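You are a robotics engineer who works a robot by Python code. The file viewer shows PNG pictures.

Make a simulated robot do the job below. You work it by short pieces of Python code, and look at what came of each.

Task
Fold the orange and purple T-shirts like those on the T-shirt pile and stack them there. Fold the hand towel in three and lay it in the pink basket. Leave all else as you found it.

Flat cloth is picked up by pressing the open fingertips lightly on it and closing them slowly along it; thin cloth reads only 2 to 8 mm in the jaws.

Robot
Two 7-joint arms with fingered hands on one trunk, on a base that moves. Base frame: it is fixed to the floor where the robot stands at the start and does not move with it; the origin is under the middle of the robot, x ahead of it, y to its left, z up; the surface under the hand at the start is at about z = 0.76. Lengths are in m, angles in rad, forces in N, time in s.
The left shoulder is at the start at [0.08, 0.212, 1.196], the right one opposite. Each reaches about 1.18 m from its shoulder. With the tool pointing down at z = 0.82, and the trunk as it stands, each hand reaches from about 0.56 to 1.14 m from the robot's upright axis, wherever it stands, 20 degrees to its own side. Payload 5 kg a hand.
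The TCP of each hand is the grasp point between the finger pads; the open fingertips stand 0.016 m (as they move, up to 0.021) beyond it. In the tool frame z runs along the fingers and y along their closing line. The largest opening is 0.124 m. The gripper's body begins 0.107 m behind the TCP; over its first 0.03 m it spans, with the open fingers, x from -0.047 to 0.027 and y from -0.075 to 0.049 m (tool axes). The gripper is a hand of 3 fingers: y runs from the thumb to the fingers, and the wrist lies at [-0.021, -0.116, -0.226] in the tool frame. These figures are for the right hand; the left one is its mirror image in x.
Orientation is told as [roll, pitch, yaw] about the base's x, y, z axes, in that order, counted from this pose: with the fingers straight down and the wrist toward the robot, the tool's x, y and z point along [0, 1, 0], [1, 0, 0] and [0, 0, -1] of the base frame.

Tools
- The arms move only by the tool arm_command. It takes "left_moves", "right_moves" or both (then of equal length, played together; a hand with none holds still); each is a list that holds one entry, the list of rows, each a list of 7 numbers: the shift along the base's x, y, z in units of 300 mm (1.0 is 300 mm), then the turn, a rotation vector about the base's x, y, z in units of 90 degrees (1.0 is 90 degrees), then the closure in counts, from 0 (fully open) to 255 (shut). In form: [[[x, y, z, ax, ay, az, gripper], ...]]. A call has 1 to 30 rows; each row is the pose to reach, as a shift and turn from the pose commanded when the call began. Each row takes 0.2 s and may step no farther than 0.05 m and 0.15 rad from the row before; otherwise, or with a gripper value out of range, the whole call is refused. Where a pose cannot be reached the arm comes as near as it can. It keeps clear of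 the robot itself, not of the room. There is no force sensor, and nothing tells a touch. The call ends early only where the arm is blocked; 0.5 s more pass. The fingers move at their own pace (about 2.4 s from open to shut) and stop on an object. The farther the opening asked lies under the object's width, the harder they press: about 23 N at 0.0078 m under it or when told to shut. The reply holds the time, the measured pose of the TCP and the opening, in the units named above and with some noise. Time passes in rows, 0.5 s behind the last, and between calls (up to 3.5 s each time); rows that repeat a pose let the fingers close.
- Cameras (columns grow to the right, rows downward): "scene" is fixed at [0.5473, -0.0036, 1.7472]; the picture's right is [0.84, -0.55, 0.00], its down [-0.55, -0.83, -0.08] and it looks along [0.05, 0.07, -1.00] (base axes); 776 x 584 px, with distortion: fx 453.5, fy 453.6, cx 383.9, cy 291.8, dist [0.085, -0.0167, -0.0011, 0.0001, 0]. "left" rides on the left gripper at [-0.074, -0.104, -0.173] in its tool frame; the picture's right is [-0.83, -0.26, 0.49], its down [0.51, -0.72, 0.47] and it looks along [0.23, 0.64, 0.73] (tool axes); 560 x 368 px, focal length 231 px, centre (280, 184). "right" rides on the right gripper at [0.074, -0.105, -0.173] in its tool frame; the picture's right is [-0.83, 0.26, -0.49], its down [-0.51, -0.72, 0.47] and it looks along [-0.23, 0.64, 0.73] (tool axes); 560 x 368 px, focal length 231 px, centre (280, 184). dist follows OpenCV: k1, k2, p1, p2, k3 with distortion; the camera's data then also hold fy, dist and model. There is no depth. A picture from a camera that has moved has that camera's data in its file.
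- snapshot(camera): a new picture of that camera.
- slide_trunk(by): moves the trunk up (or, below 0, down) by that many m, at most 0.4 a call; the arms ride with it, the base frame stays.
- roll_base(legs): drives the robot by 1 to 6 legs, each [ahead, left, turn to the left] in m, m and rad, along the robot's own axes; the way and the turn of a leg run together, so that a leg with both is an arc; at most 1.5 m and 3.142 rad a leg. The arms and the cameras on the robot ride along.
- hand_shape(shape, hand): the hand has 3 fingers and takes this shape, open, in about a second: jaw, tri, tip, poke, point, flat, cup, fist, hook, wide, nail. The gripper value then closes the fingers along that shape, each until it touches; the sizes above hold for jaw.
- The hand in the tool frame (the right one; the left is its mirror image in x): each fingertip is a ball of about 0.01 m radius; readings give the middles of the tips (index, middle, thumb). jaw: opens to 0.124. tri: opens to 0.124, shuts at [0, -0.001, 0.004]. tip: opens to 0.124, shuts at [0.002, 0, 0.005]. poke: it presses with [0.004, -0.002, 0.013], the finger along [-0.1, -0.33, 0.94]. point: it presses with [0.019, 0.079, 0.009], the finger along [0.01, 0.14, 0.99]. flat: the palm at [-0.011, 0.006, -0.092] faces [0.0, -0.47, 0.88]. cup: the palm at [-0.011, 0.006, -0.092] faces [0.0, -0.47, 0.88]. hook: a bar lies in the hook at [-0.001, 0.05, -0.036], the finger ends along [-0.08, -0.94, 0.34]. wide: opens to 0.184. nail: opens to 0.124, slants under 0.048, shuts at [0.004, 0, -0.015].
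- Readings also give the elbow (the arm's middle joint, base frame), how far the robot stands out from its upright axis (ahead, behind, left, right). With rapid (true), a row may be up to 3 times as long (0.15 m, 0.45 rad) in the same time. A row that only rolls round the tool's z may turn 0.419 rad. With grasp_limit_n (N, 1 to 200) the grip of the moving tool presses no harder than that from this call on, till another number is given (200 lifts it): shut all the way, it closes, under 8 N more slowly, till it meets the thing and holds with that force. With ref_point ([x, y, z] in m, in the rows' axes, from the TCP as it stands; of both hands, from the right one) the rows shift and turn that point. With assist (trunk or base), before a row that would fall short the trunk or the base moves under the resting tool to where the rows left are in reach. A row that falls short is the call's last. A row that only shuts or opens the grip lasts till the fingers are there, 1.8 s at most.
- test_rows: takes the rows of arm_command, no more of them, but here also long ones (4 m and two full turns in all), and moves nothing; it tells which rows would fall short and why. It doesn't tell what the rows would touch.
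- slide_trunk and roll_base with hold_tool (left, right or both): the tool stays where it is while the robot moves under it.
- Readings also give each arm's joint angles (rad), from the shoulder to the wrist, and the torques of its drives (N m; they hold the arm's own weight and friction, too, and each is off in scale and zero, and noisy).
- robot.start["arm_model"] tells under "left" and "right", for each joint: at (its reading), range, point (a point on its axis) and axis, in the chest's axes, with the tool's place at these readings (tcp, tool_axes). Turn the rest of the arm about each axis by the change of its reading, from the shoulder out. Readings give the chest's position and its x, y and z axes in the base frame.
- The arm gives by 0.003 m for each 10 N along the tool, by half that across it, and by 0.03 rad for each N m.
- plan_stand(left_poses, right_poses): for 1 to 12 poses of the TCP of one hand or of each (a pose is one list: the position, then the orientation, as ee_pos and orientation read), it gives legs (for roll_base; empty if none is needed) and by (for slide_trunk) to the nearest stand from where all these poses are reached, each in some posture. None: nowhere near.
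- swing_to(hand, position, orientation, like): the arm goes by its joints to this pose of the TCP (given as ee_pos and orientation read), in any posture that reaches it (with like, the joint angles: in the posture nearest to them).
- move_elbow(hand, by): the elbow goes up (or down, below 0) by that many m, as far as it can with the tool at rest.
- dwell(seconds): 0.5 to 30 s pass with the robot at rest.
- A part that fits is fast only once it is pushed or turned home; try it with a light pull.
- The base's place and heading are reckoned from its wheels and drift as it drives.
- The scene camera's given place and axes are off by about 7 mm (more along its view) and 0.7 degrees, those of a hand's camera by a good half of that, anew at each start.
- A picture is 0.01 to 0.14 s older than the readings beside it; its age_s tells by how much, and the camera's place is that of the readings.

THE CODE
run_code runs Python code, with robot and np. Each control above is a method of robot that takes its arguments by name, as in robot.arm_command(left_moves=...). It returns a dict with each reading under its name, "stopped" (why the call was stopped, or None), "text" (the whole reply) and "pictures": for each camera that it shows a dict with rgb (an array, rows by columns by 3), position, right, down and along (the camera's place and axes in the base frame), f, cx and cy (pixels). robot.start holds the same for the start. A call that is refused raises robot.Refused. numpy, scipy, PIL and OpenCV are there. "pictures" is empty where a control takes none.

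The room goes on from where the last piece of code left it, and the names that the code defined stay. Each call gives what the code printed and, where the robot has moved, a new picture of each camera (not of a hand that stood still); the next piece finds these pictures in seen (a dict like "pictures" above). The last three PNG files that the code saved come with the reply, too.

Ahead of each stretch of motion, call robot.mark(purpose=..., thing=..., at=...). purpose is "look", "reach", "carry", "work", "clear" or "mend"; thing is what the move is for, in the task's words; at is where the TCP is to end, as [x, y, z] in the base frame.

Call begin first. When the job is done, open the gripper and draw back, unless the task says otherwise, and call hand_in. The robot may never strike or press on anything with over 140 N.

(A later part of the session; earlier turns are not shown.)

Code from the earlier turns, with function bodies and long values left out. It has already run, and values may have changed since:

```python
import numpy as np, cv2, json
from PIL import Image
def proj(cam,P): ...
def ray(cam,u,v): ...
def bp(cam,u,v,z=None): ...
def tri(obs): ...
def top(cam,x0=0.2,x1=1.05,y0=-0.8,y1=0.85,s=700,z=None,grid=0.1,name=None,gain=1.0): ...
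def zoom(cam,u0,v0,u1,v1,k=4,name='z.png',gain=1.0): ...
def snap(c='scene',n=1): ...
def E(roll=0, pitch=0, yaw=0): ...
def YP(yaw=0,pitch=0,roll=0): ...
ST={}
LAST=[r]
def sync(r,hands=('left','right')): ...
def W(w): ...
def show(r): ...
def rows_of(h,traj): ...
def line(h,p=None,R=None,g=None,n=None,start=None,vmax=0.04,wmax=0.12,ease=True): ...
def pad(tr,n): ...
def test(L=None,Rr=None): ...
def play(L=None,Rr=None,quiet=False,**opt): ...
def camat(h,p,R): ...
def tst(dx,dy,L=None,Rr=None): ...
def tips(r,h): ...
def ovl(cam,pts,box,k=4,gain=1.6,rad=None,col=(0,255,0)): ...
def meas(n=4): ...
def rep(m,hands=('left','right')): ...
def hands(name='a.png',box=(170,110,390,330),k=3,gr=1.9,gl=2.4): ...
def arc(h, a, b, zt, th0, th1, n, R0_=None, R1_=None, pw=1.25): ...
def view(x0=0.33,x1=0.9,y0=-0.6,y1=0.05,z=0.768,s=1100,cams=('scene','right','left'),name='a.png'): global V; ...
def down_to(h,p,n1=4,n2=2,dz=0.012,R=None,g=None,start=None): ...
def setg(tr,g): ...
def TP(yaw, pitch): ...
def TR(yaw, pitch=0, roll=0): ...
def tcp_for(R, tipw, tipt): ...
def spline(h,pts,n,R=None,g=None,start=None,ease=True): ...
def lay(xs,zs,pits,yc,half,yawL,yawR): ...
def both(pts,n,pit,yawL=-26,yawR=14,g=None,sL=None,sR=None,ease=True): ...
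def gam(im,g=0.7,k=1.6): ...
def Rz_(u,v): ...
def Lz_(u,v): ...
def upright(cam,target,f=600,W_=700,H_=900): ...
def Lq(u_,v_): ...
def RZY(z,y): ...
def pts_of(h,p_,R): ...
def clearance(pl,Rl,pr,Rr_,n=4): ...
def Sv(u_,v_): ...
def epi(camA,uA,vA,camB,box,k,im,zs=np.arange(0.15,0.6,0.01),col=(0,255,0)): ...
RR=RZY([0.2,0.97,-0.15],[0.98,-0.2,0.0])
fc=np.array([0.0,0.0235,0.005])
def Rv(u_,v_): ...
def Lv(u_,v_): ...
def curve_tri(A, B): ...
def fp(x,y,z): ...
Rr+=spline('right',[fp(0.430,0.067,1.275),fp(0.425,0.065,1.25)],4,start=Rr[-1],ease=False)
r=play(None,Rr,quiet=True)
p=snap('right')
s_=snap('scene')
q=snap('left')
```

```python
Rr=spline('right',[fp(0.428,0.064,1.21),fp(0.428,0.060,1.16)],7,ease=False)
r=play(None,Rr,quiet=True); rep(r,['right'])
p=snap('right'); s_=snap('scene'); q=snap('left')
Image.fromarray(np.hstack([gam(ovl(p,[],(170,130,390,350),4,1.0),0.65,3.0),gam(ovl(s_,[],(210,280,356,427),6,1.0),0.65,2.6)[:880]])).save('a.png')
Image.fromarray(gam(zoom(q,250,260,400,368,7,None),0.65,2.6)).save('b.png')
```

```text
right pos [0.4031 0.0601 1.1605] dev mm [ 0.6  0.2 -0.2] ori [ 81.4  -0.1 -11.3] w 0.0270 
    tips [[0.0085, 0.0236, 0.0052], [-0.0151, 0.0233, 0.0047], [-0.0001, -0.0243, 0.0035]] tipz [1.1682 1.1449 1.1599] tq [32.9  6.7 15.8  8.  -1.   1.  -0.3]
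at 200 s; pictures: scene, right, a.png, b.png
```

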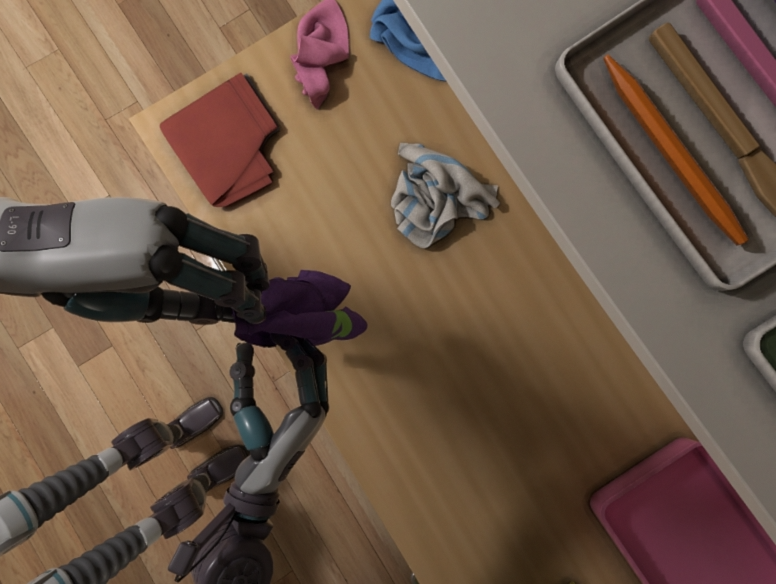

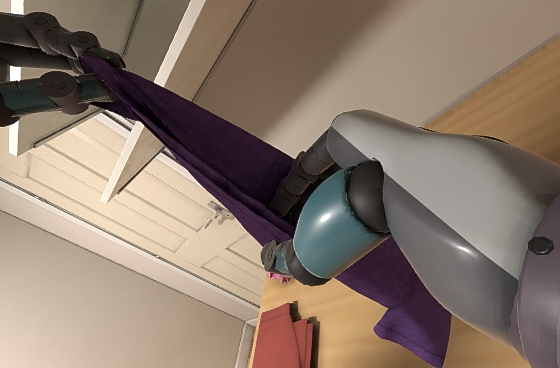

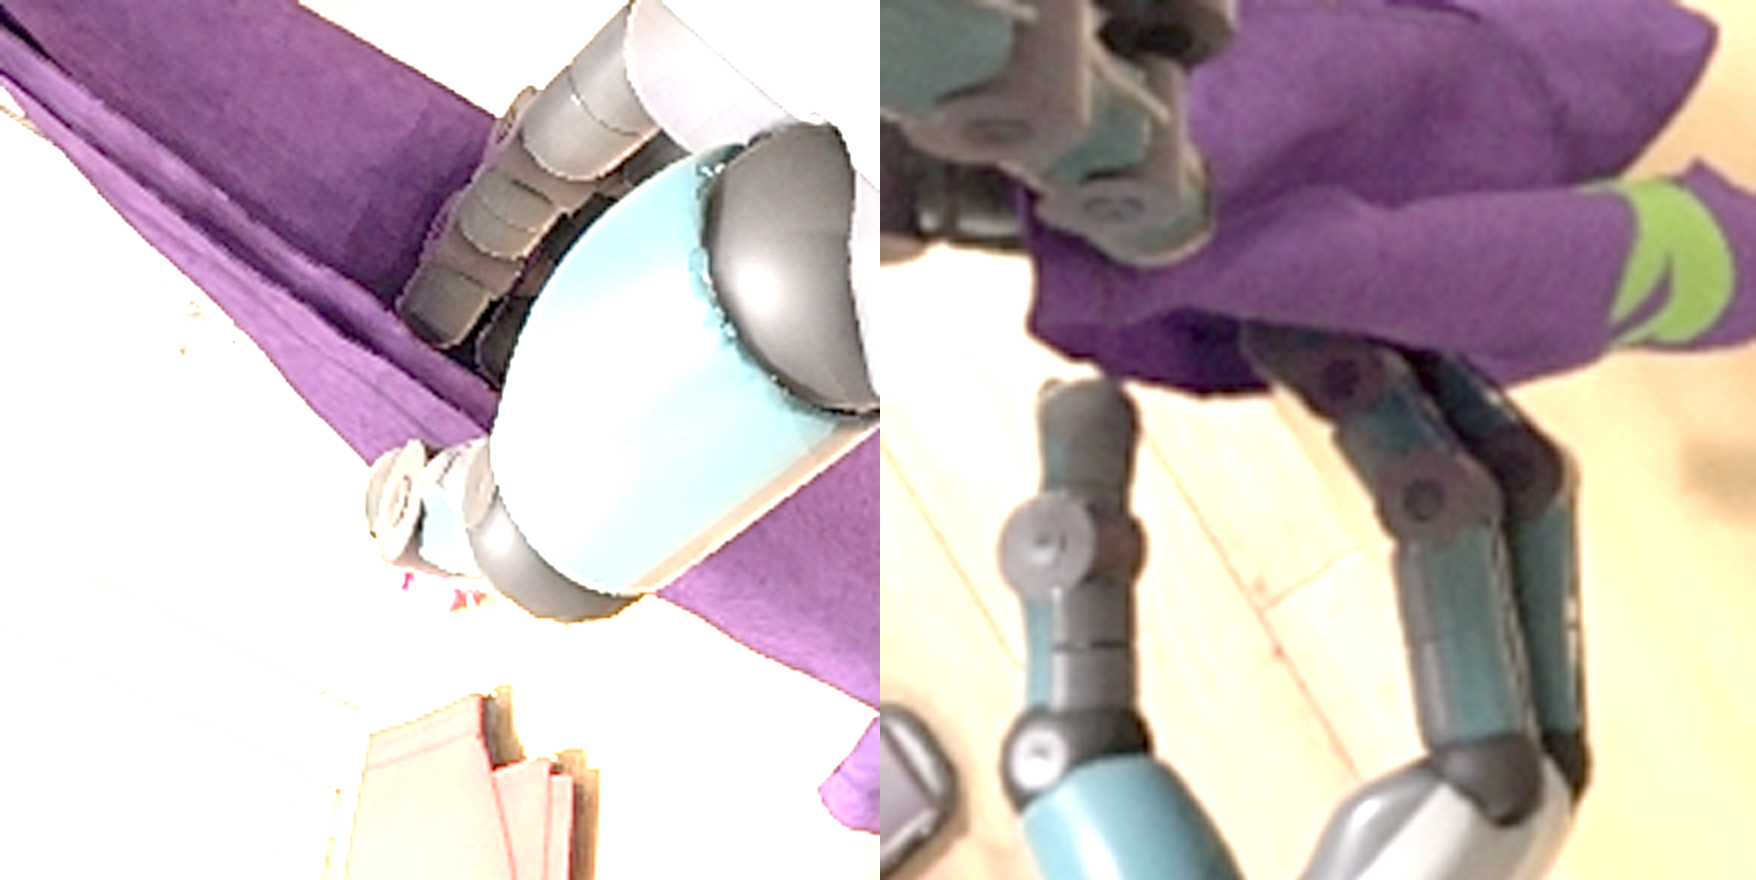

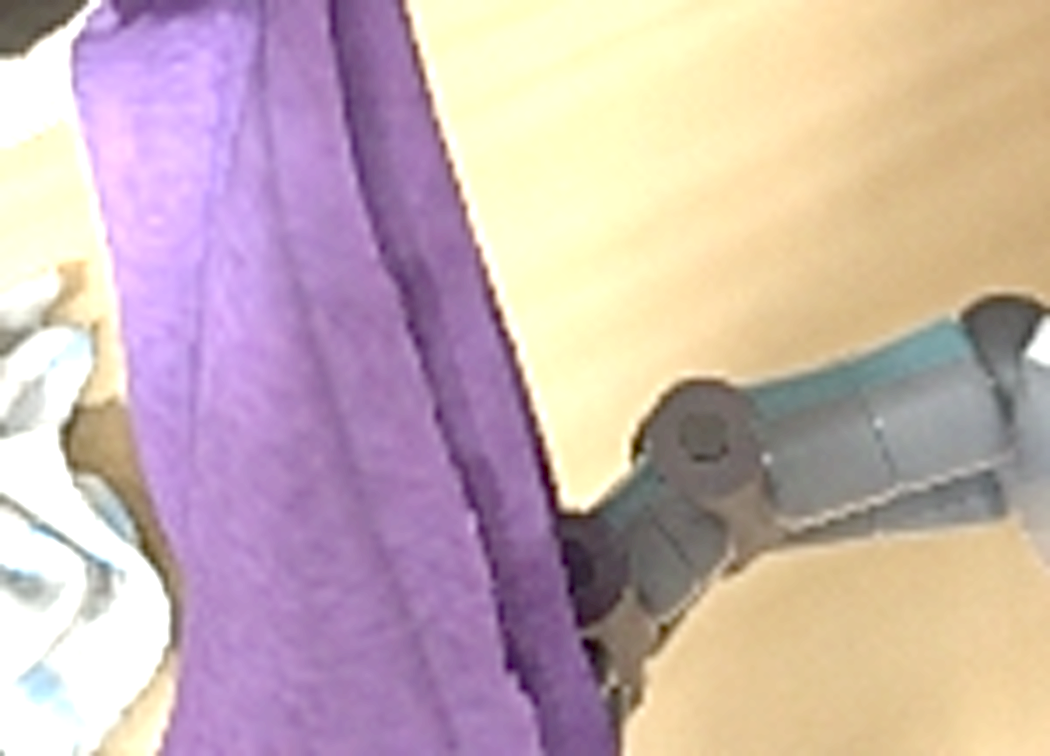

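```python
Rr=spline('right',[fp(0.425,0.062,1.14),fp(0.421,0.062,1.118)],4,ease=False)
Rr+=line('right',Rr[-1][0]+[0.005,0,0],g=255,n=5,start=Rr[-1],ease=False); Rr+=[Rr[-1]]*2
r=play(None,Rr,quiet=True,grasp_limit_n=14); rep(r,['right'])
Rr=line('right',ST['right']['p']+[-0.01,-0.05,0.012],n=4)
robot.mark(purpose='work',thing='purple T-shirt',at=[0.39,-0.15,1.25])
r=play(None,Rr,quiet=True); rep(r,['right'])
p=snap('right'); s_=snap('scene')
Image.fromarray(np.hstack([gam(ovl(p,[],(170,130,390,350),4,1.0),0.65,3.0),gam(ovl(s_,[],(210,280,356,427),6,1.0),0.65,2.6)[:880]])).save('a.png')
```

```text
right pos [0.4002 0.0602 1.1187] dev mm [-0.3 -1.7 -0. ] ori [ 81.3   0.  -11.3] w 0.0059 
    tips [[0.0091, 0.0098, 0.0042], [-0.0157, 0.0107, 0.0029], [-0.0001, -0.0071, 0.0013]] tipz [1.1271 1.1027 1.1184] tq [32.8  8.  15.7  9.7 -1.   1.  -0.3]
right pos [0.3922 0.0126 1.1307] dev mm [ 1.7  0.7 -0. ] ori [ 81.3   0.  -11.3] w 0.0046 
    tips [[0.0091, 0.0098, 0.0042], [-0.0154, 0.0088, 0.0034], [-0.0001, -0.0071, 0.0013]] tipz [1.1391 1.115  1.1304] tq [30.8 10.7 15.6  8.4 -0.9  1.  -0.3]
at 208 s; pictures: scene, right, a.png
```

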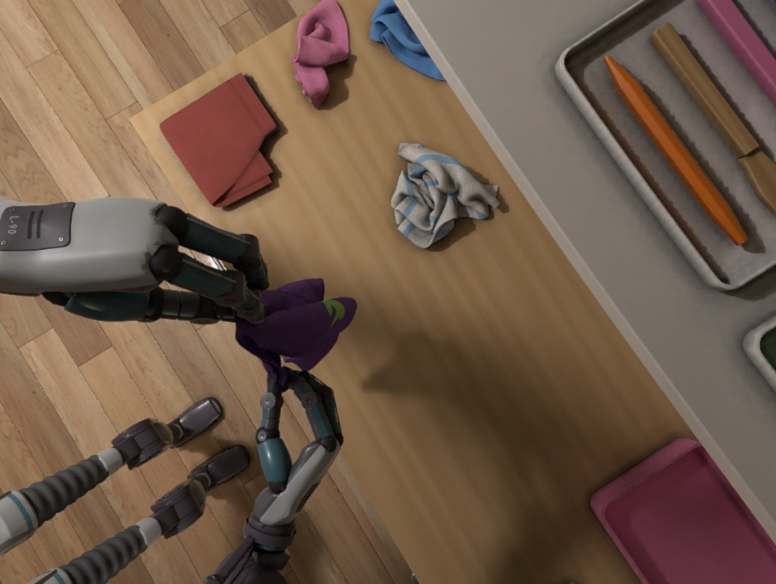

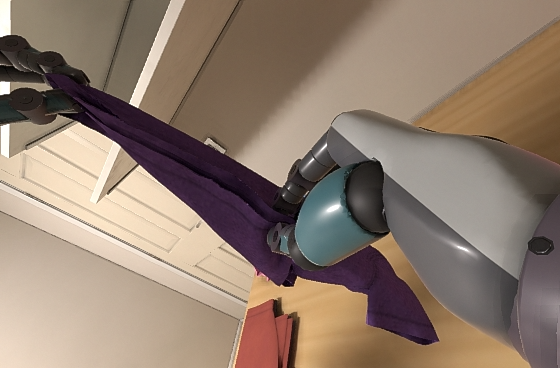

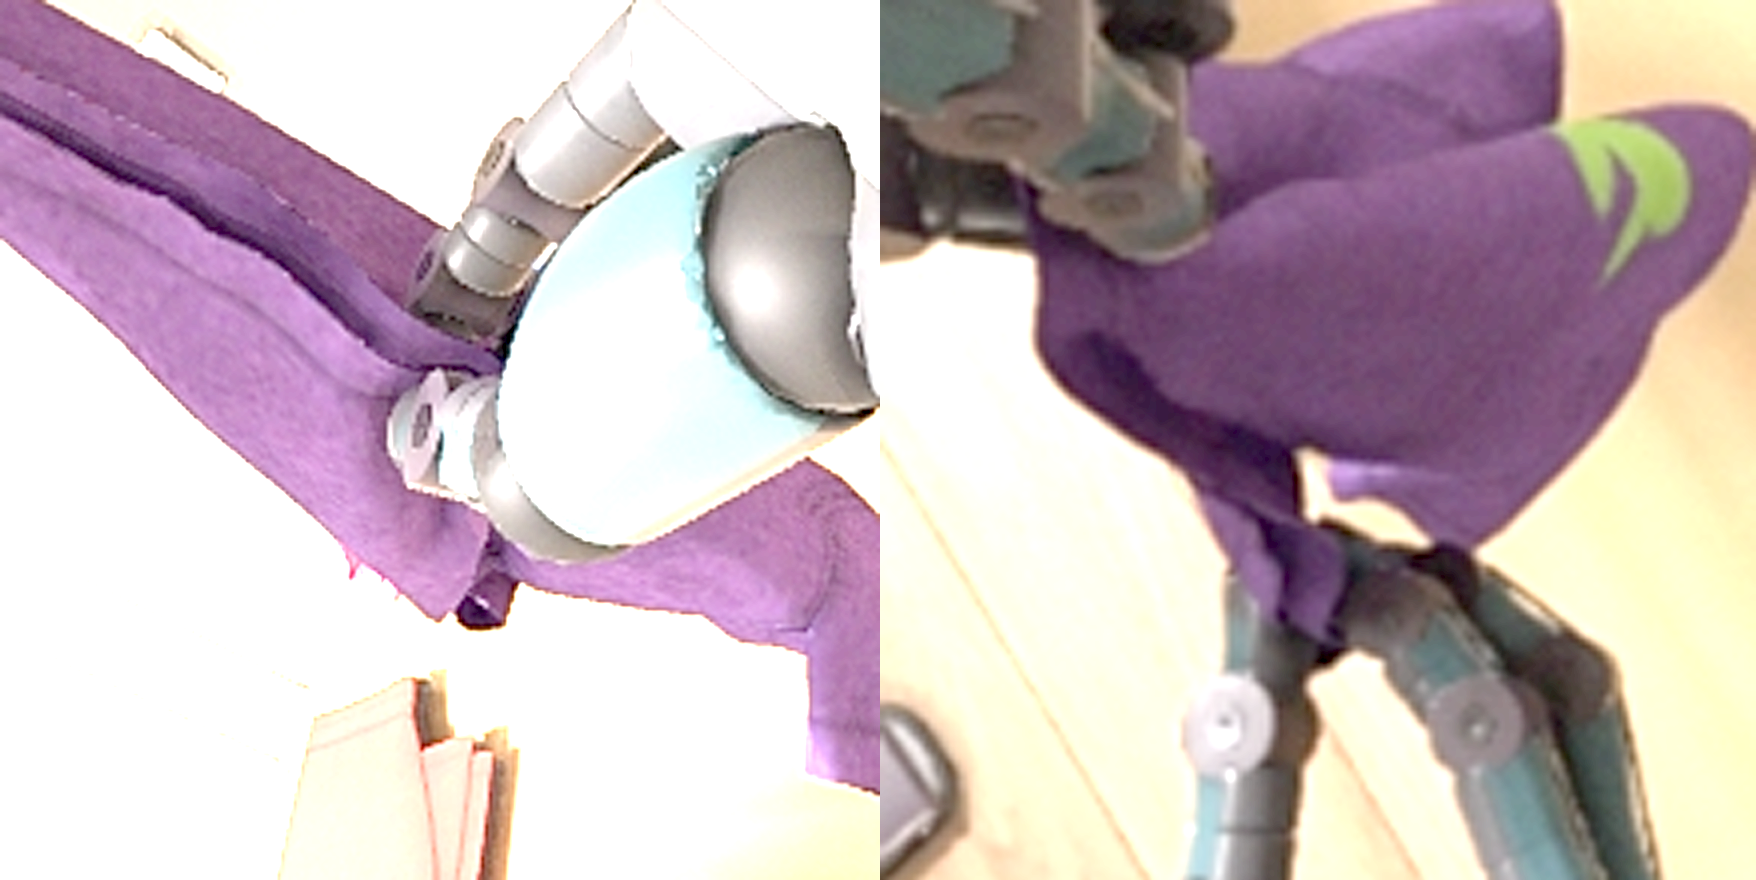

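```python
n=16
L=line('left',[0.42,0.06,1.24],TP(-15,-20),n=n)
pl0=ST['left']['p']; d0=ST['right']['p']-pl0; d1=np.array([0,-0.234,0.0])
Rr=line('right',None,TP(15,-20),n=n)
def slerp_v(a,b,t):
    ra,rb=np.linalg.norm(a),np.linalg.norm(b); a=a/ra;b=b/rb; om=np.arccos(np.clip(a@b,-1,1))
    return (np.sin((1-t)*om)*a+np.sin(t*om)*b)/np.sin(om)*(ra+(rb-ra)*t)
for i in range(n):
    t=(i+1)/n; a=0.5*t+0.5*(3*t*t-2*t**3)
    Rr[i]=(L[i][0]+slerp_v(d0,d1,a),Rr[i][1],255)
print(np.linalg.norm(d0)); test(L,Rr)
r=play(L,Rr,quiet=True); rep(r); show(r)
```

```text
0.2371779952525634
every row is in reach
left fingertips at the last pose, as now bent (base frame): [[0.43, 0.048, 1.24], [0.433, 0.072, 1.24], [0.414, 0.059, 1.236]]
right fingertips at the last pose, as now bent (base frame): [[0.429, -0.162, 1.239], [0.434, -0.186, 1.24], [0.416, -0.175, 1.235]]
left pos [0.4193 0.059  1.242 ] dev mm [-0.7 -1.   2. ] ori [ -0.1 -19.8 -15. ] w 0.0041 
    tips [[-0.0079, 0.0107, 0.0038], [0.0158, 0.0078, 0.0025], [-0.0013, -0.0085, 0.0026]] tipz [1.2421 1.2423 1.2367] tq [33.1  0.3 13.8 -1.9 -1.8  0.8  0.2]
right pos [ 0.4217 -0.1744  1.2386] dev mm [ 1.7 -0.4 -1.4] ori [  0.3 -19.9  14.8] w 0.0047 
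    tips [[0.0091, 0.0098, 0.0042], [-0.0154, 0.0088, 0.0034], [-0.0001, -0.0071, 0.0013]] tipz [1.238  1.2383 1.235 ] tq [32.6 -4.4 17.2 -3.1 -1.2  0.8 -0. ]
t 213.2 stopped None
  left [0.4193 0.059  1.242 ] [ -0.1 -19.8 -15. ] w 0.0041 cmd [0.42 0.06 1.24] q [1.918, 0.874, -1.269, 2.285, 0.848, -1.374, 1.161] elb [0.1528, 0.547, 1.3066]
  right [ 0.4217 -0.1744  1.2386] [  0.3 -19.9  14.8] w 0.0047 cmd [ 0.42  -0.174  1.24 ] q [2.128, 1.117, -1.513, 2.29, 0.953, -1.114, 1.08] elb [0.0479, -0.6347, 1.3504]
at 213 s; pictures: scene, right, left
```

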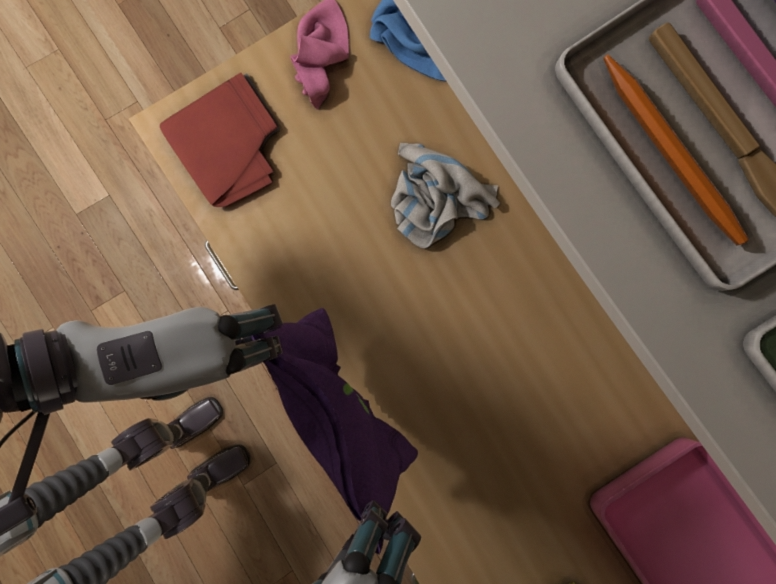

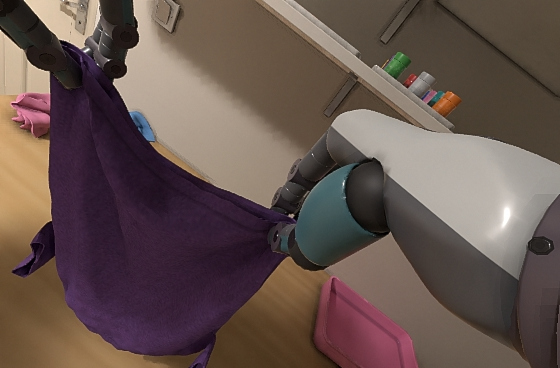

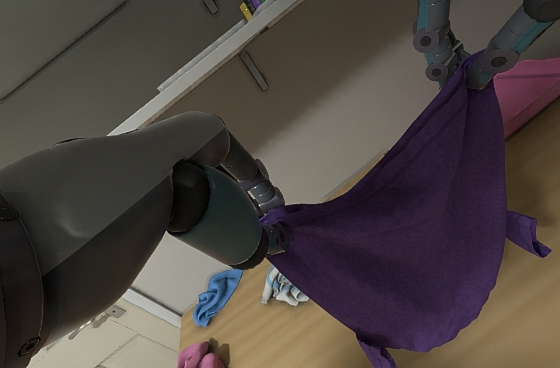

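```python
import inspect
print(ST)
from PIL import Image
cs={}
for c in ['scene','left','right']:
    r=robot.snapshot(camera=c); cs[c]=r['pictures'][c]
    Image.fromarray(cs[c]['rgb']).save(c+'_now.png')
print({k:v for k,v in LAST[0].items() if k not in('pictures','text')})
```

```text
{'left': {'p': array([0.42, 0.06, 1.24]), 'R': Rotation.from_matrix(array([[ 9.07673371e-01,  2.58819045e-01, -3.30366090e-01],
                            [-2.43210347e-01,  9.65925826e-01,  8.85213269e-02],
                            [ 3.42020143e-01,  1.38777878e-17,  9.39692621e-01]])), 'g': 255.0}, 'right': {'p': array([ 0.42 , -0.174,  1.24 ]), 'R': Rotation.from_matrix(array([[ 9.07673371e-01, -2.58819045e-01, -3.30366090e-01],
                            [ 2.43210347e-01,  9.65925826e-01, -8.85213269e-02],
                            [ 3.42020143e-01, -4.78783679e-16,  9.39692621e-01]])), 'g': 255}}
{'stopped': None, 't': 213.2, 'left_ee_pos': [0.4193, 0.059, 1.242], 'left_orientation': [-0.002, -0.346, -0.261], 'left_width': 0.0041, 'left_shape': 'jaw', 'left_fingertips': [[-0.0079, 0.0107, 0.0038], [0.0158, 0.0078, 0.0025], [-0.0013, -0.0085, 0.0026]], 'left_joint angles': [1.918, 0.874, -1.269, 2.285, 0.848, -1.374, 1.161], 'left_joint torques': [33.07, 0.32, 13.83, -1.93, -1.82, 0.84, 0.15], 'left_elbow': [0.1528, 0.547, 1.3066], 'right_ee_pos': [0.4217, -0.1744, 1.2386], 'right_orientation': [0.006, -0.347, 0.258], 'right_width': 0.0047, 'right_shape': 'jaw', 'right_fingertips': [[0.0091, 0.0098, 0.0042], [-0.0154, 0.0088, 0.0034], [-0.0001, -0.0071, 0.0013]], 'right_joint angles': [2.128, 1.117, -1.513, 2.29, 0.953, -1.114, 1.08], 'right_joint torques': [32.59, -4.41, 17.15, -3.09, -1.19, 0.83, -0.01], 'right_elbow': [0.0479, -0.6347, 1.3504], "left joints allow a turn about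 the tool's z of": [4.014, -1.745], "right joints allow a turn about the tool's z of": [1.92, -3.84], 'trunk travel left (down, up)': [-0.49, 0.073], 'robot x, y, heading': [-0.2353, -0.0069, -0.01], 'stands out': [0.713, 0.26, 0.642, 0.702], 'chest position': [-0.2025, -0.0067, 1.3109], 'chest axes': [[0.9349, -0.0066, -0.3547], [0.0071, 1.0, 0.0], [0.3547, -0.0025, 0.935]]}
at 217 s; pictures: scene_now.png, left_now.png, right_now.png
```

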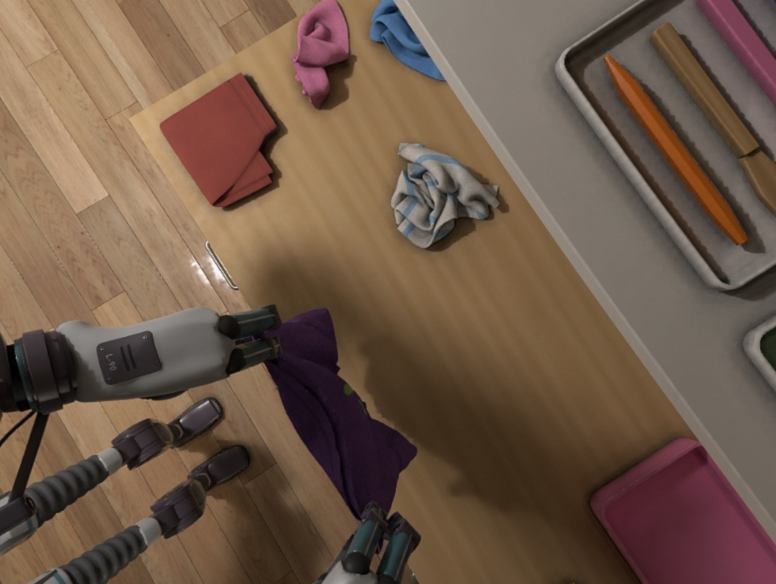

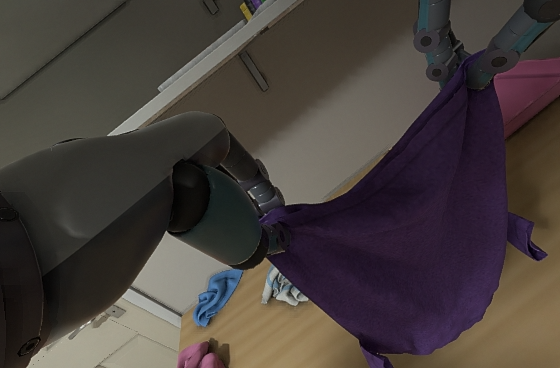

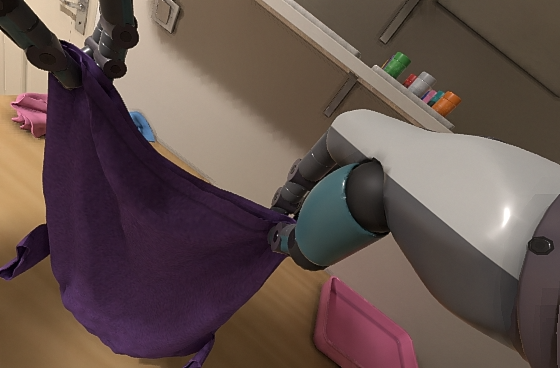

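```python
a=upright(cs['left'],[0.42,-0.057,1.0],f=600,W_=600,H_=800)
b=upright(cs['right'],[0.42,-0.057,1.0],f=600,W_=600,H_=800)
print(type(a), type(b))
ia=a['rgb'] if isinstance(a,dict) else a
ib=b['rgb'] if isinstance(b,dict) else b
Image.fromarray(np.hstack([np.array(gam(np.array(ia))),np.array(gam(np.array(ib)))]).astype(np.uint8)).save('a.png')
zoom(cs['scene'],230,270,470,560,k=3,name='b.png',gain=2.2)
```

```text
<class 'dict'> <class 'dict'>
at 217 s; pictures: a.png, b.png
```

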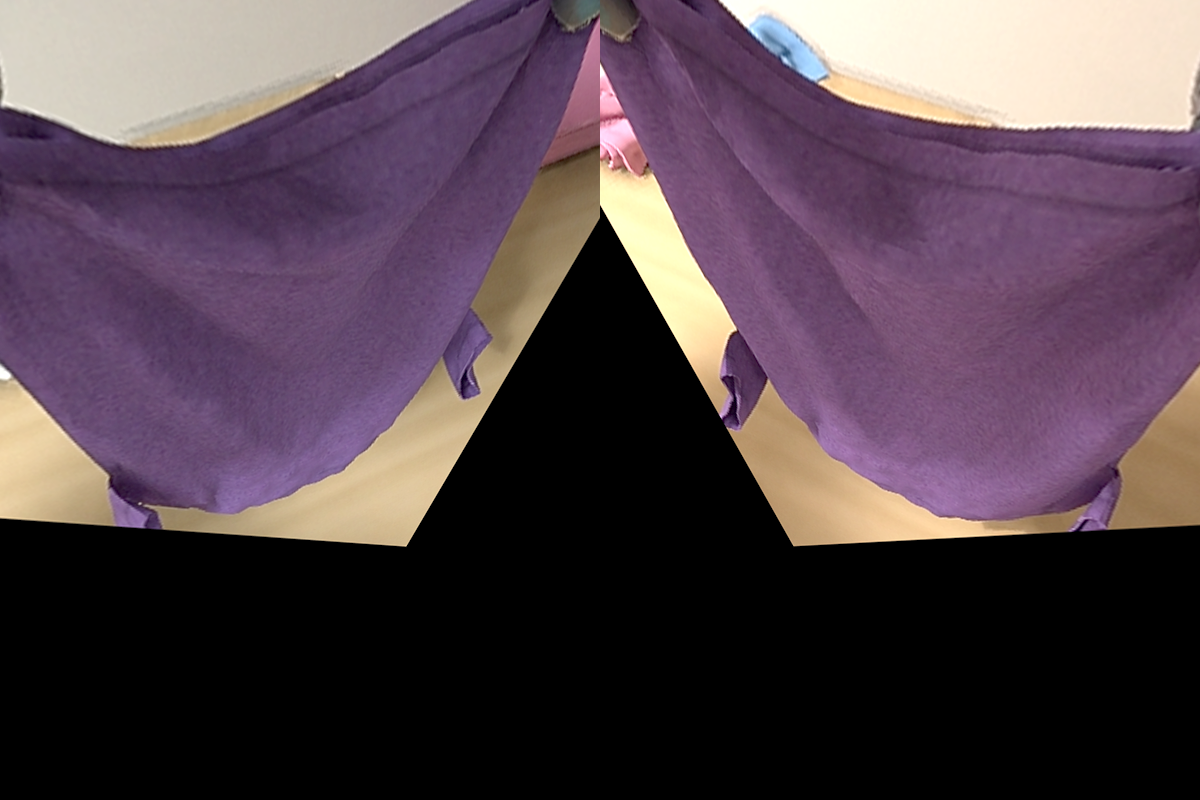

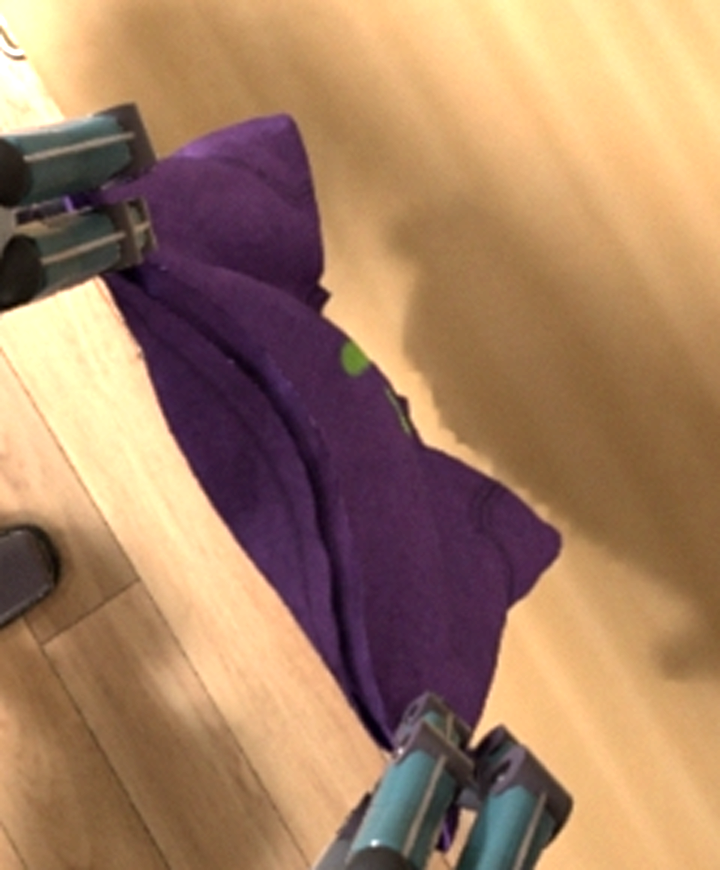

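```python
sc=cs['scene']
for nm,obs in [('Lsl low',[(sc,326,309),(b,135,428)]),('Lsl up',[(sc,326,309),(b,135,333)]),('Lsl2',[(sc,339,369),(b,135,428)]),('Rsl low',[(sc,417,451),(a,475,396)]),('Rsl up',[(sc,417,451),(a,492,338)]),('Rsl up2',[(sc,417,451),(a,471,309)]),('Rsl2',[(sc,400,473),(a,475,396)]),('Rsl2b',[(sc,400,473),(a,492,338)])]:
    print(nm,tri(obs))
for z in (0.85,0.9,0.95): print(z,[np.round(bp(sc,u,v,z),3) for u,v in [(326,309),(339,369),(417,451),(400,473),(300,435),(348,389)]])
print(tri([(a,230,512),(b,400,515)]))
```

```text
Lsl low (array([0.44196788, 0.12704321, 0.75173803]), [0.033, 0.033])
Lsl up (array([0.4637847 , 0.10293014, 0.92300281]), [0.0236, 0.0236])
Lsl2 (array([0.40330387, 0.01659087, 0.95688697]), [0.0543, 0.0543])
Rsl low (array([ 0.45518303, -0.2706425 ,  0.76682616]), [0.0215, 0.0215])
Rsl up (array([ 0.46049739, -0.24294406,  0.89835907]), [0.029, 0.029])
Rsl up2 (array([ 0.47045738, -0.2254804 ,  0.93968373]), [0.0198, 0.0198])
Rsl2 (array([ 0.42239356, -0.2511201 ,  0.83872523]), [0.0017, 0.0017])
Rsl2b (array([ 0.43161743, -0.23053423,  0.94397132]), [0.0107, 0.0107])
0.85 [array([0.474, 0.093, 0.85 ]), array([ 0.432, -0.019,  0.85 ]), array([ 0.474, -0.231,  0.85 ]), array([ 0.425, -0.247,  0.85 ]), array([ 0.303, -0.083,  0.85 ]), array([ 0.426, -0.061,  0.85 ])]
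0.9 [array([0.478, 0.088, 0.9  ]), array([ 0.439, -0.018,  0.9  ]), array([ 0.478, -0.218,  0.9  ]), array([ 0.432, -0.233,  0.9  ]), array([ 0.317, -0.079,  0.9  ]), array([ 0.433, -0.058,  0.9  ])]
0.95 [array([0.482, 0.082, 0.95 ]), array([ 0.445, -0.018,  0.95 ]), array([ 0.482, -0.206,  0.95 ]), array([ 0.438, -0.219,  0.95 ]), array([ 0.33 , -0.074,  0.95 ]), array([ 0.44 , -0.055,  0.95 ])]
(array([ 1.33697965, -0.1256109 , -1.87732823]), [0.0764, 0.0764])
at 217 s; pictures: none, as the robot has not moved
```

```python
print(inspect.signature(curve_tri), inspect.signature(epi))
def sil(im):
    im=np.array(im).astype(float); m=(im[...,2]>im[...,1]*1.25)&(im[...,0]>im[...,1]*1.05)&(im.sum(-1)>25)
    return m
A=upright(cs['left'],[0.42,-0.057,1.2],f=500,W_=700,H_=500)
B=upright(cs['right'],[0.42,-0.057,1.2],f=500,W_=700,H_=500)
Image.fromarray(np.vstack([np.array(gam(A['rgb'])),np.array(gam(B['rgb']))]).astype(np.uint8)).save('a.png')
```

```text
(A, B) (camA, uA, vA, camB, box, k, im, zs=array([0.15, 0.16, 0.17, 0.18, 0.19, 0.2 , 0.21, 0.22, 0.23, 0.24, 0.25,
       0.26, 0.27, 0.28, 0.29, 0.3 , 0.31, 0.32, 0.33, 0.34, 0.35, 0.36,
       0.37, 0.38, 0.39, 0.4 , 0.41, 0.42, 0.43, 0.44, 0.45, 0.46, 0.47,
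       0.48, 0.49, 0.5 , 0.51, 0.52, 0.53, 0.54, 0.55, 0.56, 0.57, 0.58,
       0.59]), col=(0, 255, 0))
at 217 s; pictures: a.png
```

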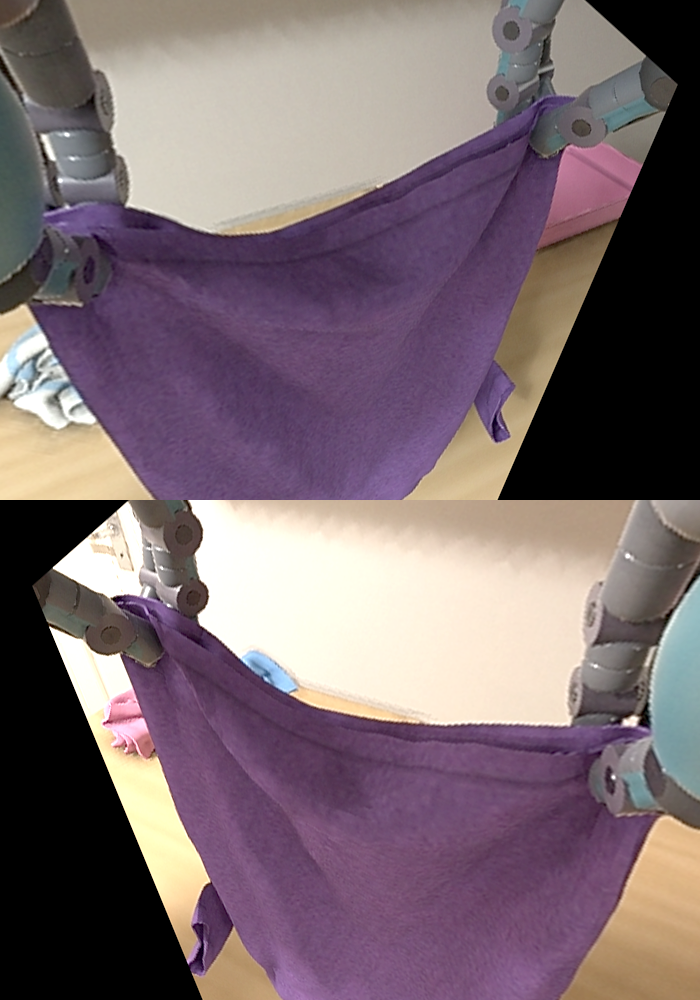

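```python
def pose(p,R):
    return list(np.round(p,4))+list(np.round(R.as_euler('xyz'),4))
yc=-0.2
Lp=[pose([0.35,yc+0.123,1.2],TP(-15,0)),pose([0.85,yc+0.123,0.79],TP(-15,0)),pose([0.79,yc+0.14,0.775],TP(-90,0)),pose([0.79,yc-0.14,0.775],TP(-90,0)),pose([0.635,-0.65,1.045],TP(-26,-18)),pose([0.412,-0.65,0.85],TP(-26,-30))]
Rp=[pose([0.35,yc-0.123,1.2],TP(15,0)),pose([0.85,yc-0.123,0.79],TP(15,0)),pose([0.48,yc+0.22,0.775],TP(90,0)),pose([0.48,yc-0.22,0.775],TP(90,0)),pose([0.635,-0.78,1.045],TP(14,-18)),pose([0.412,-0.78,0.85],TP(14,-30))]
print(robot.plan_stand(left_poses=Lp,right_poses=Rp)['text'])
def laypath(yc,hw=0.123,x0=0.345,xe=0.80):
    pts=[(x0+0.02,1.225),(x0,1.20),(x0+0.05,1.185),(x0+0.12,1.165),(x0+0.22,1.06),(x0+0.32,0.93),(xe-0.06,0.83),(xe,0.795)]
    return pts
import dis
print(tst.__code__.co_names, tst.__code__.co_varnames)
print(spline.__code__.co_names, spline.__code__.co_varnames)
print(line('left',[0.4,0,1.2],n=2))
```

```text
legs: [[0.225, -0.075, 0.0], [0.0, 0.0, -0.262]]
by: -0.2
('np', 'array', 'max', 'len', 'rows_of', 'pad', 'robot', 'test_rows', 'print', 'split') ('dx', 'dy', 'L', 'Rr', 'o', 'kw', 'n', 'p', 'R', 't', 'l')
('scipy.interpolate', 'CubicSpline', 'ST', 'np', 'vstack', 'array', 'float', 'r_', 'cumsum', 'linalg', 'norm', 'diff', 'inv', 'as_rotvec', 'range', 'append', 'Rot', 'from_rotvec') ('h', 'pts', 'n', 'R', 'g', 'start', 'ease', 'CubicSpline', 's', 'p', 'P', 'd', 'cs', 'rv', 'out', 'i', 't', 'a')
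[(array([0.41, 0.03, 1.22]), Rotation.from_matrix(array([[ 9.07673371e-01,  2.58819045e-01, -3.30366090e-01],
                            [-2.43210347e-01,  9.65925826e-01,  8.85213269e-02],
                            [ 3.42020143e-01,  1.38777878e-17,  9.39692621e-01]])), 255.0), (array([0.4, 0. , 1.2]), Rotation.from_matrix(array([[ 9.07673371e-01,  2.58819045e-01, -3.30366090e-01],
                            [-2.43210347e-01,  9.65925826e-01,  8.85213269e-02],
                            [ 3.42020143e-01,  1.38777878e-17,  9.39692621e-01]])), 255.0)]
at 217 s; pictures: scene
```

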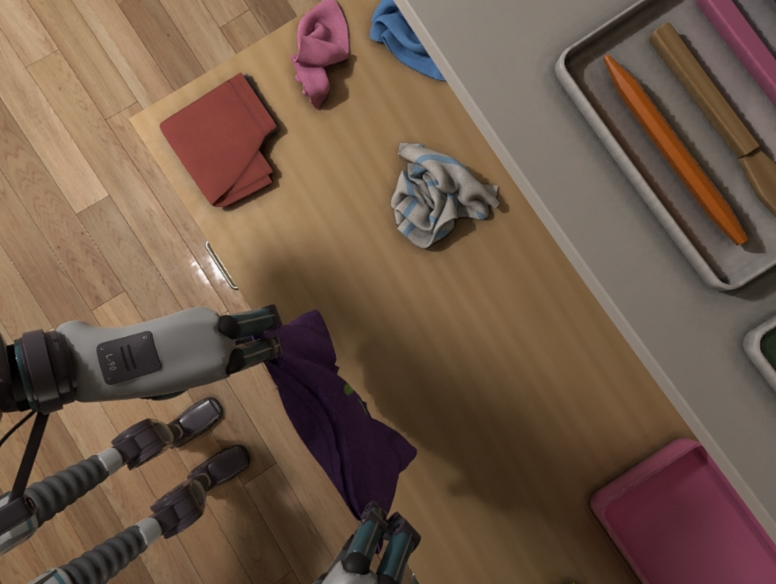

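```python
def mk(yc,hw,pts,pits,yaw=15):
    L=[(np.array([x,yc+hw,z]),TP(-yaw,p),255) for (x,z),p in zip(pts,pits)]
    R=[(np.array([x,yc-hw,z]),TP(yaw,p),255) for (x,z),p in zip(pts,pits)]
    return L,R
pts=[(0.36,1.22),(0.35,1.2),(0.47,1.165),(0.57,1.06),(0.67,0.93),(0.75,0.83),(0.80,0.795),(0.85,0.79)]
L,R=mk(-0.2,0.123,pts,[-20,-20,-20,-15,-10,-5,0,0])
for dx,dy in [(0,0),(0.04,-0.2),(0.1,-0.23),(0.135,-0.24)]:
    print('---',dx,dy); tst(dx,dy,L,R)
```

```text
--- 0 0
Traceback (most recent call last):
  File "code89", line 8, in <module>
    print('---',dx,dy); tst(dx,dy,L,R)
                        ~~~^^^^^^^^^^^
  File "code10", line 5, in tst
    if L: kw['left_moves']=[rows_of('left',pad([(np.array(p)-o,R,0) for p,R in L],n))]
                                                                        ^^^
ValueError: too many values to unpack (expected 2)
at 217 s; pictures: none, as the robot has not moved
```

```python
s2=lambda T:[(t[0],t[1]) for t in T]
for dx,dy in [(0,0),(0.04,-0.2),(0.1,-0.23),(0.135,-0.24)]:
    print('---',dx,dy); tst(dx,dy,s2(L),s2(R))
```

```text
--- 0 0
    ['left hand would fall short: row 7, 8 (row 7: the arm is stretched; short by 0.022 m and 0.035 rad; the last pose is in reach with the trunk moved by -0.2 m; with assist the robot looks for a place from which the rows are in reach)', 'right hand would fall short: row 7, 8 (row 7: the arm is stretched; short by 0.012 m and 0.017 rad; the last pose is in reach with the trunk moved by -0.15 m; with assist the robot looks for a place from which the rows are in reach)']
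--- 0.04 -0.2
    ['left hand would fall short: row 1, 2, 8 (row 1: joint 4 at its end (1 is at the shoulder); short by 0.017 m and 0.0 rad; the last pose is in reach with the trunk moved by -0.05 m; with assist the robot looks for a place from which the rows are in reach)', 'right hand would fall short: row 1, 2, 8 (row 1: joint 4 at its end (1 is at the shoulder); short by 0.012 m and 0.0 rad; the last pose is in reach with the trunk moved by -0.05 m; with assist the robot looks for a place from which the rows are in reach)']
--- 0.1 -0.23
    ['left hand would fall short: row 1, 2, 3 (row 1: joint 4 at its end (1 is at the shoulder); short by 0.084 m and 0.0 rad; another posture of the arm reaches the last pose; with assist the robot looks for a place from which the rows are in reach)', 'right hand would fall short: row 1, 2, 3 (row 1: joint 4 at its end (1 is at the shoulder); short by 0.078 m and 0.0 rad; another posture of the arm reaches the last pose; with assist the robot looks for a place from which the rows are in reach)']
--- 0.135 -0.24
    ['left hand would fall short: row 1, 2, 3 (row 1: joint 4 at its end (1 is at the shoulder); short by 0.121 m and 0.0 rad; another posture of the arm reaches the last pose; with assist the robot looks for a place from which the rows are in reach)', 'right hand would fall short: row 1, 2, 3 (row 1: joint 4 at its end (1 is at the shoulder); short by 0.115 m and 0.0 rad; another posture of the arm reaches the last pose; with assist the robot looks for a place from which the rows are in reach)']
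at 217 s; pictures: scene
```

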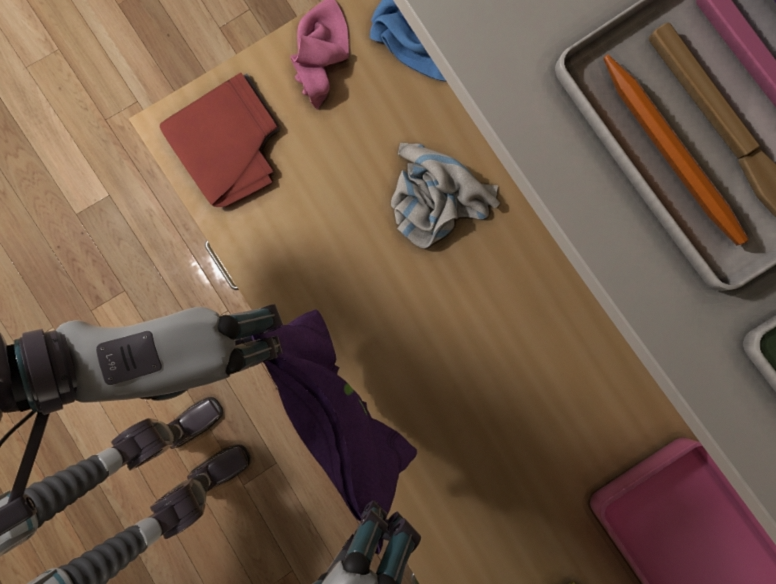

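```python
robot.mark(purpose='carry',thing='purple T-shirt',at=[0.37,-0.23,1.19])
r=robot.roll_base(legs=[[0,-0.173,0]]); sync(r); LAST[0]=r
print(r['robot x, y, heading'],r['left_ee_pos'],r['right_ee_pos'],ST['left']['g'],ST['right']['g'])
ST['left']['g']=255; ST['right']['g']=255
yc=(ST['left']['p'][1]+ST['right']['p'][1])/2; print(yc)
L=line('left',[0.37,yc+0.124,1.195],R=TP(-15,-15),g=255,n=5)
R=line('right',[0.37,yc-0.124,1.195],R=TP(15,-15),g=255,n=5)
test(L,R)
r=play(L,R)
```

```text
[-0.2358, -0.1787, -0.009] [0.4189, -0.112, 1.2416] [0.42, -0.3438, 1.2393] 255.0 255
-0.2279
every row is in reach
left fingertips at the last pose, as now bent (base frame): [[0.379, -0.116, 1.193], [0.382, -0.092, 1.194], [0.363, -0.104, 1.19]]
right fingertips at the last pose, as now bent (base frame): [[0.378, -0.342, 1.195], [0.383, -0.365, 1.195], [0.364, -0.355, 1.192]]
t 221.3 stopped None
  left [ 0.3715 -0.1049  1.1929] [  0.3 -14.9 -15. ] w 0.0041 cmd [ 0.37   -0.1039  1.195 ] q [1.866, 0.911, -1.283, 2.382, 0.867, -1.428, 1.201] elb [0.1422, 0.3877, 1.2951]
  right [ 0.3706 -0.3547  1.1961] [  0.1 -15.2  14.8] w 0.0047 cmd [ 0.37   -0.3519  1.195 ] q [2.087, 1.173, -1.522, 2.389, 0.967, -1.161, 1.1] elb [0.0298, -0.821, 1.34]
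at 221 s; pictures: scene, right, left
```

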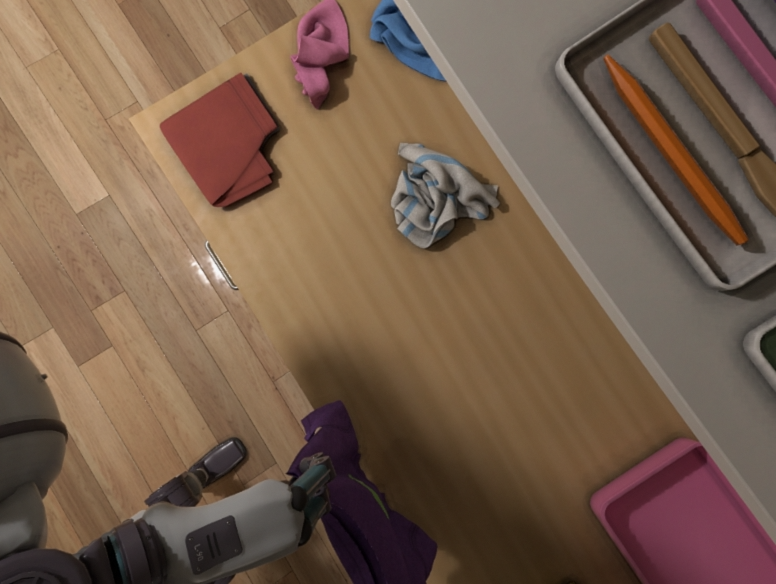

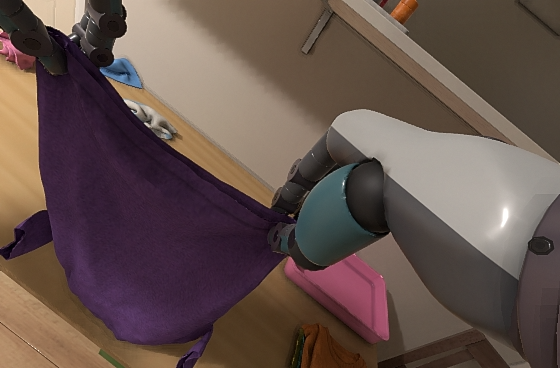

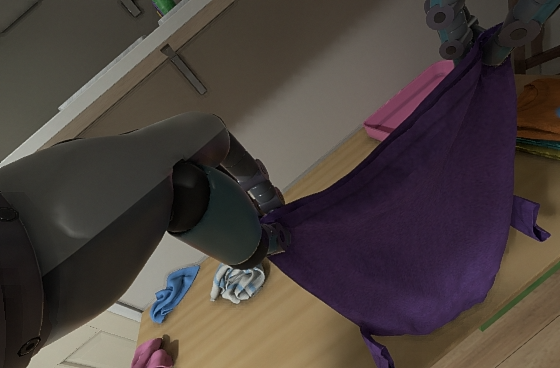

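```python
sc,cl,cr=seen['scene'],seen['left'],seen['right']
zoom(sc,270,380,470,584,k=4,name='a.png',gain=2.2)
ia=Image.fromarray(np.array(gam(cr['rgb'])).astype(np.uint8)).crop((0,170,280,368)).resize((840,594),Image.LANCZOS)
ib=Image.fromarray(np.array(gam(cl['rgb'],0.7,2.2)).astype(np.uint8)).crop((280,170,560,368)).resize((840,594),Image.LANCZOS)
Image.fromarray(np.vstack([np.array(ia),np.array(ib)])).save('b.png')
for nm,obs in [('L1',[(sc,341,401),(cr,1,254)]),('L2',[(sc,303,420),(cr,8,259)]),('L3',[(sc,341,401),(cr,24,222)]),('L4',[(sc,303,420),(cr,1,254)]),('R1',[(sc,437,545),(cl,538,205)]),('R2',[(sc,437,545),(cl,550,234)])]:
    print(nm,tri(obs))
```

```text
L1 (array([ 0.36301052, -0.05811972,  0.79371797]), [0.0359, 0.0359])
L2 (array([ 0.32202986, -0.06688725,  0.83261248]), [0.0048, 0.0048])
L3 (array([ 0.38436972, -0.0572418 ,  0.86429702]), [0.0251, 0.0251])
L4 (array([ 0.32176588, -0.06336778,  0.84498625]), [0.0005, 0.0005])
R1 (array([ 0.39602755, -0.43097636,  0.82531818]), [0.0306, 0.0306])
R2 (array([ 0.38415181, -0.47226903,  0.70065592]), [0.0179, 0.0179])
at 221 s; pictures: a.png, b.png
```

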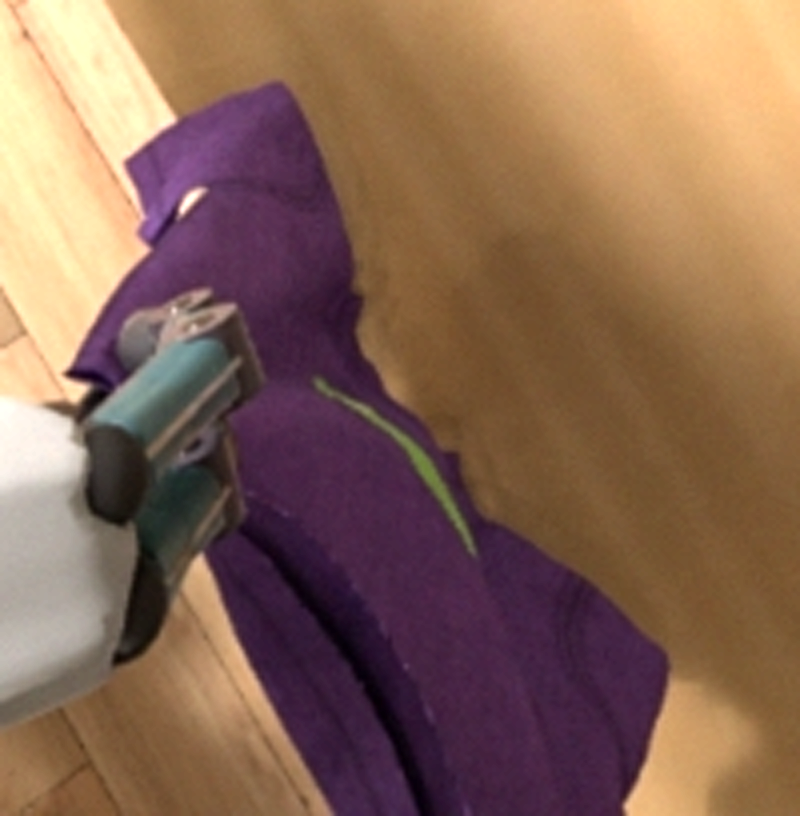

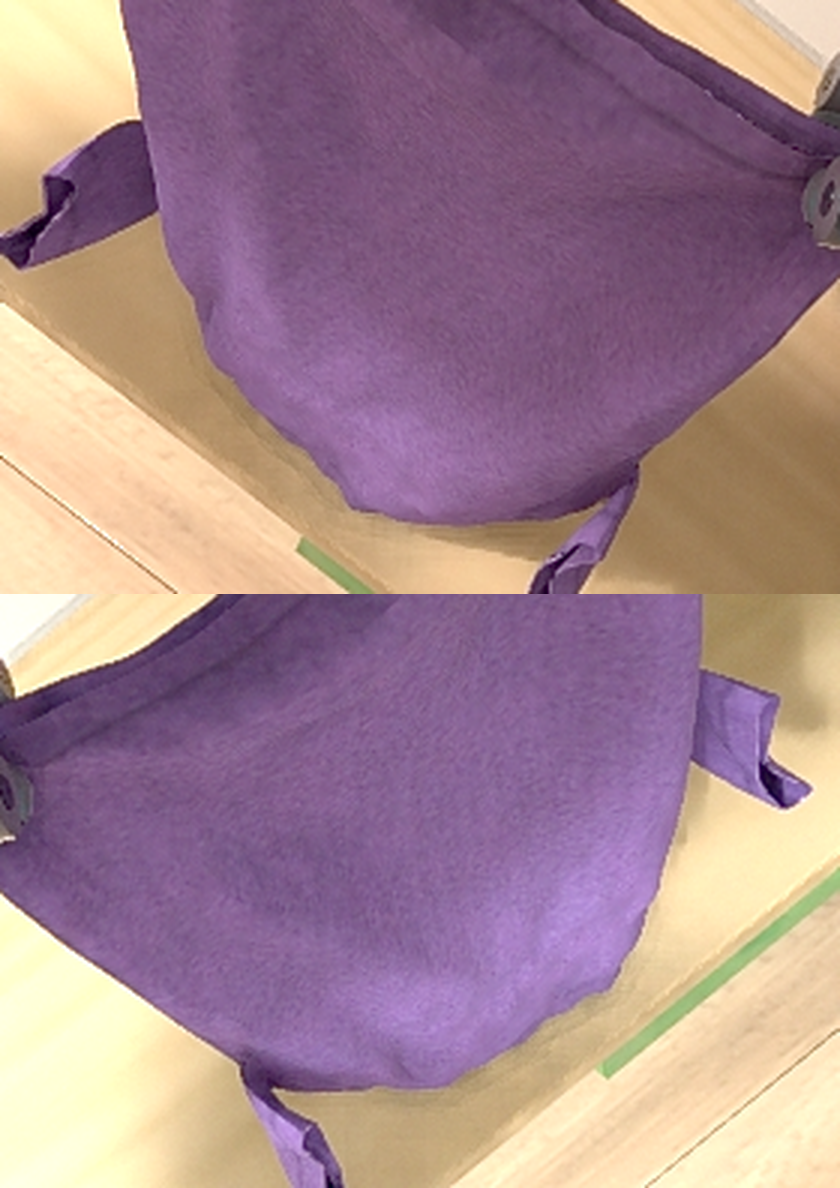

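```python
robot.mark(purpose='carry',thing='purple T-shirt',at=[0.85,yc,0.795])
pts=[(0.47,1.155),(0.58,1.075),(0.665,0.985)]
L=spline('left',[[x,yc+0.126,z] for x,z in pts],13,R=TP(-15,-10),g=255)
R=spline('right',[[x,yc-0.126,z] for x,z in pts],13,R=TP(15,-10),g=255)
r=play(L,R)
r=robot.roll_base(legs=[[0.125,0,0]]); sync(r); LAST[0]=r
ST['left']['g']=255; ST['right']['g']=255
print(r['stopped'],r['robot x, y, heading'],r['left_ee_pos'],r['right_ee_pos'])
```

```text
t 225.2 stopped None
  left [ 0.6656 -0.1028  0.9824] [ -0.1 -10.1 -15.2] w 0.0041 cmd [ 0.665  -0.1019  0.985 ] q [1.674, 0.618, -1.436, 1.504, 0.796, -0.904, 0.826] elb [0.2177, 0.2762, 1.2079]
  right [ 0.6655 -0.3532  0.9838] [ 0.1 -9.8 14.8] w 0.0047 cmd [ 0.665  -0.3539  0.985 ] q [1.836, 0.742, -1.676, 1.508, 0.946, -0.73, 0.808] elb [0.1871, -0.6929, 1.2646]
None [-0.1124, -0.1753, -0.007] [0.7927, -0.1024, 0.9836] [0.7918, -0.3546, 0.986]
at 227 s; pictures: scene, right, left
```

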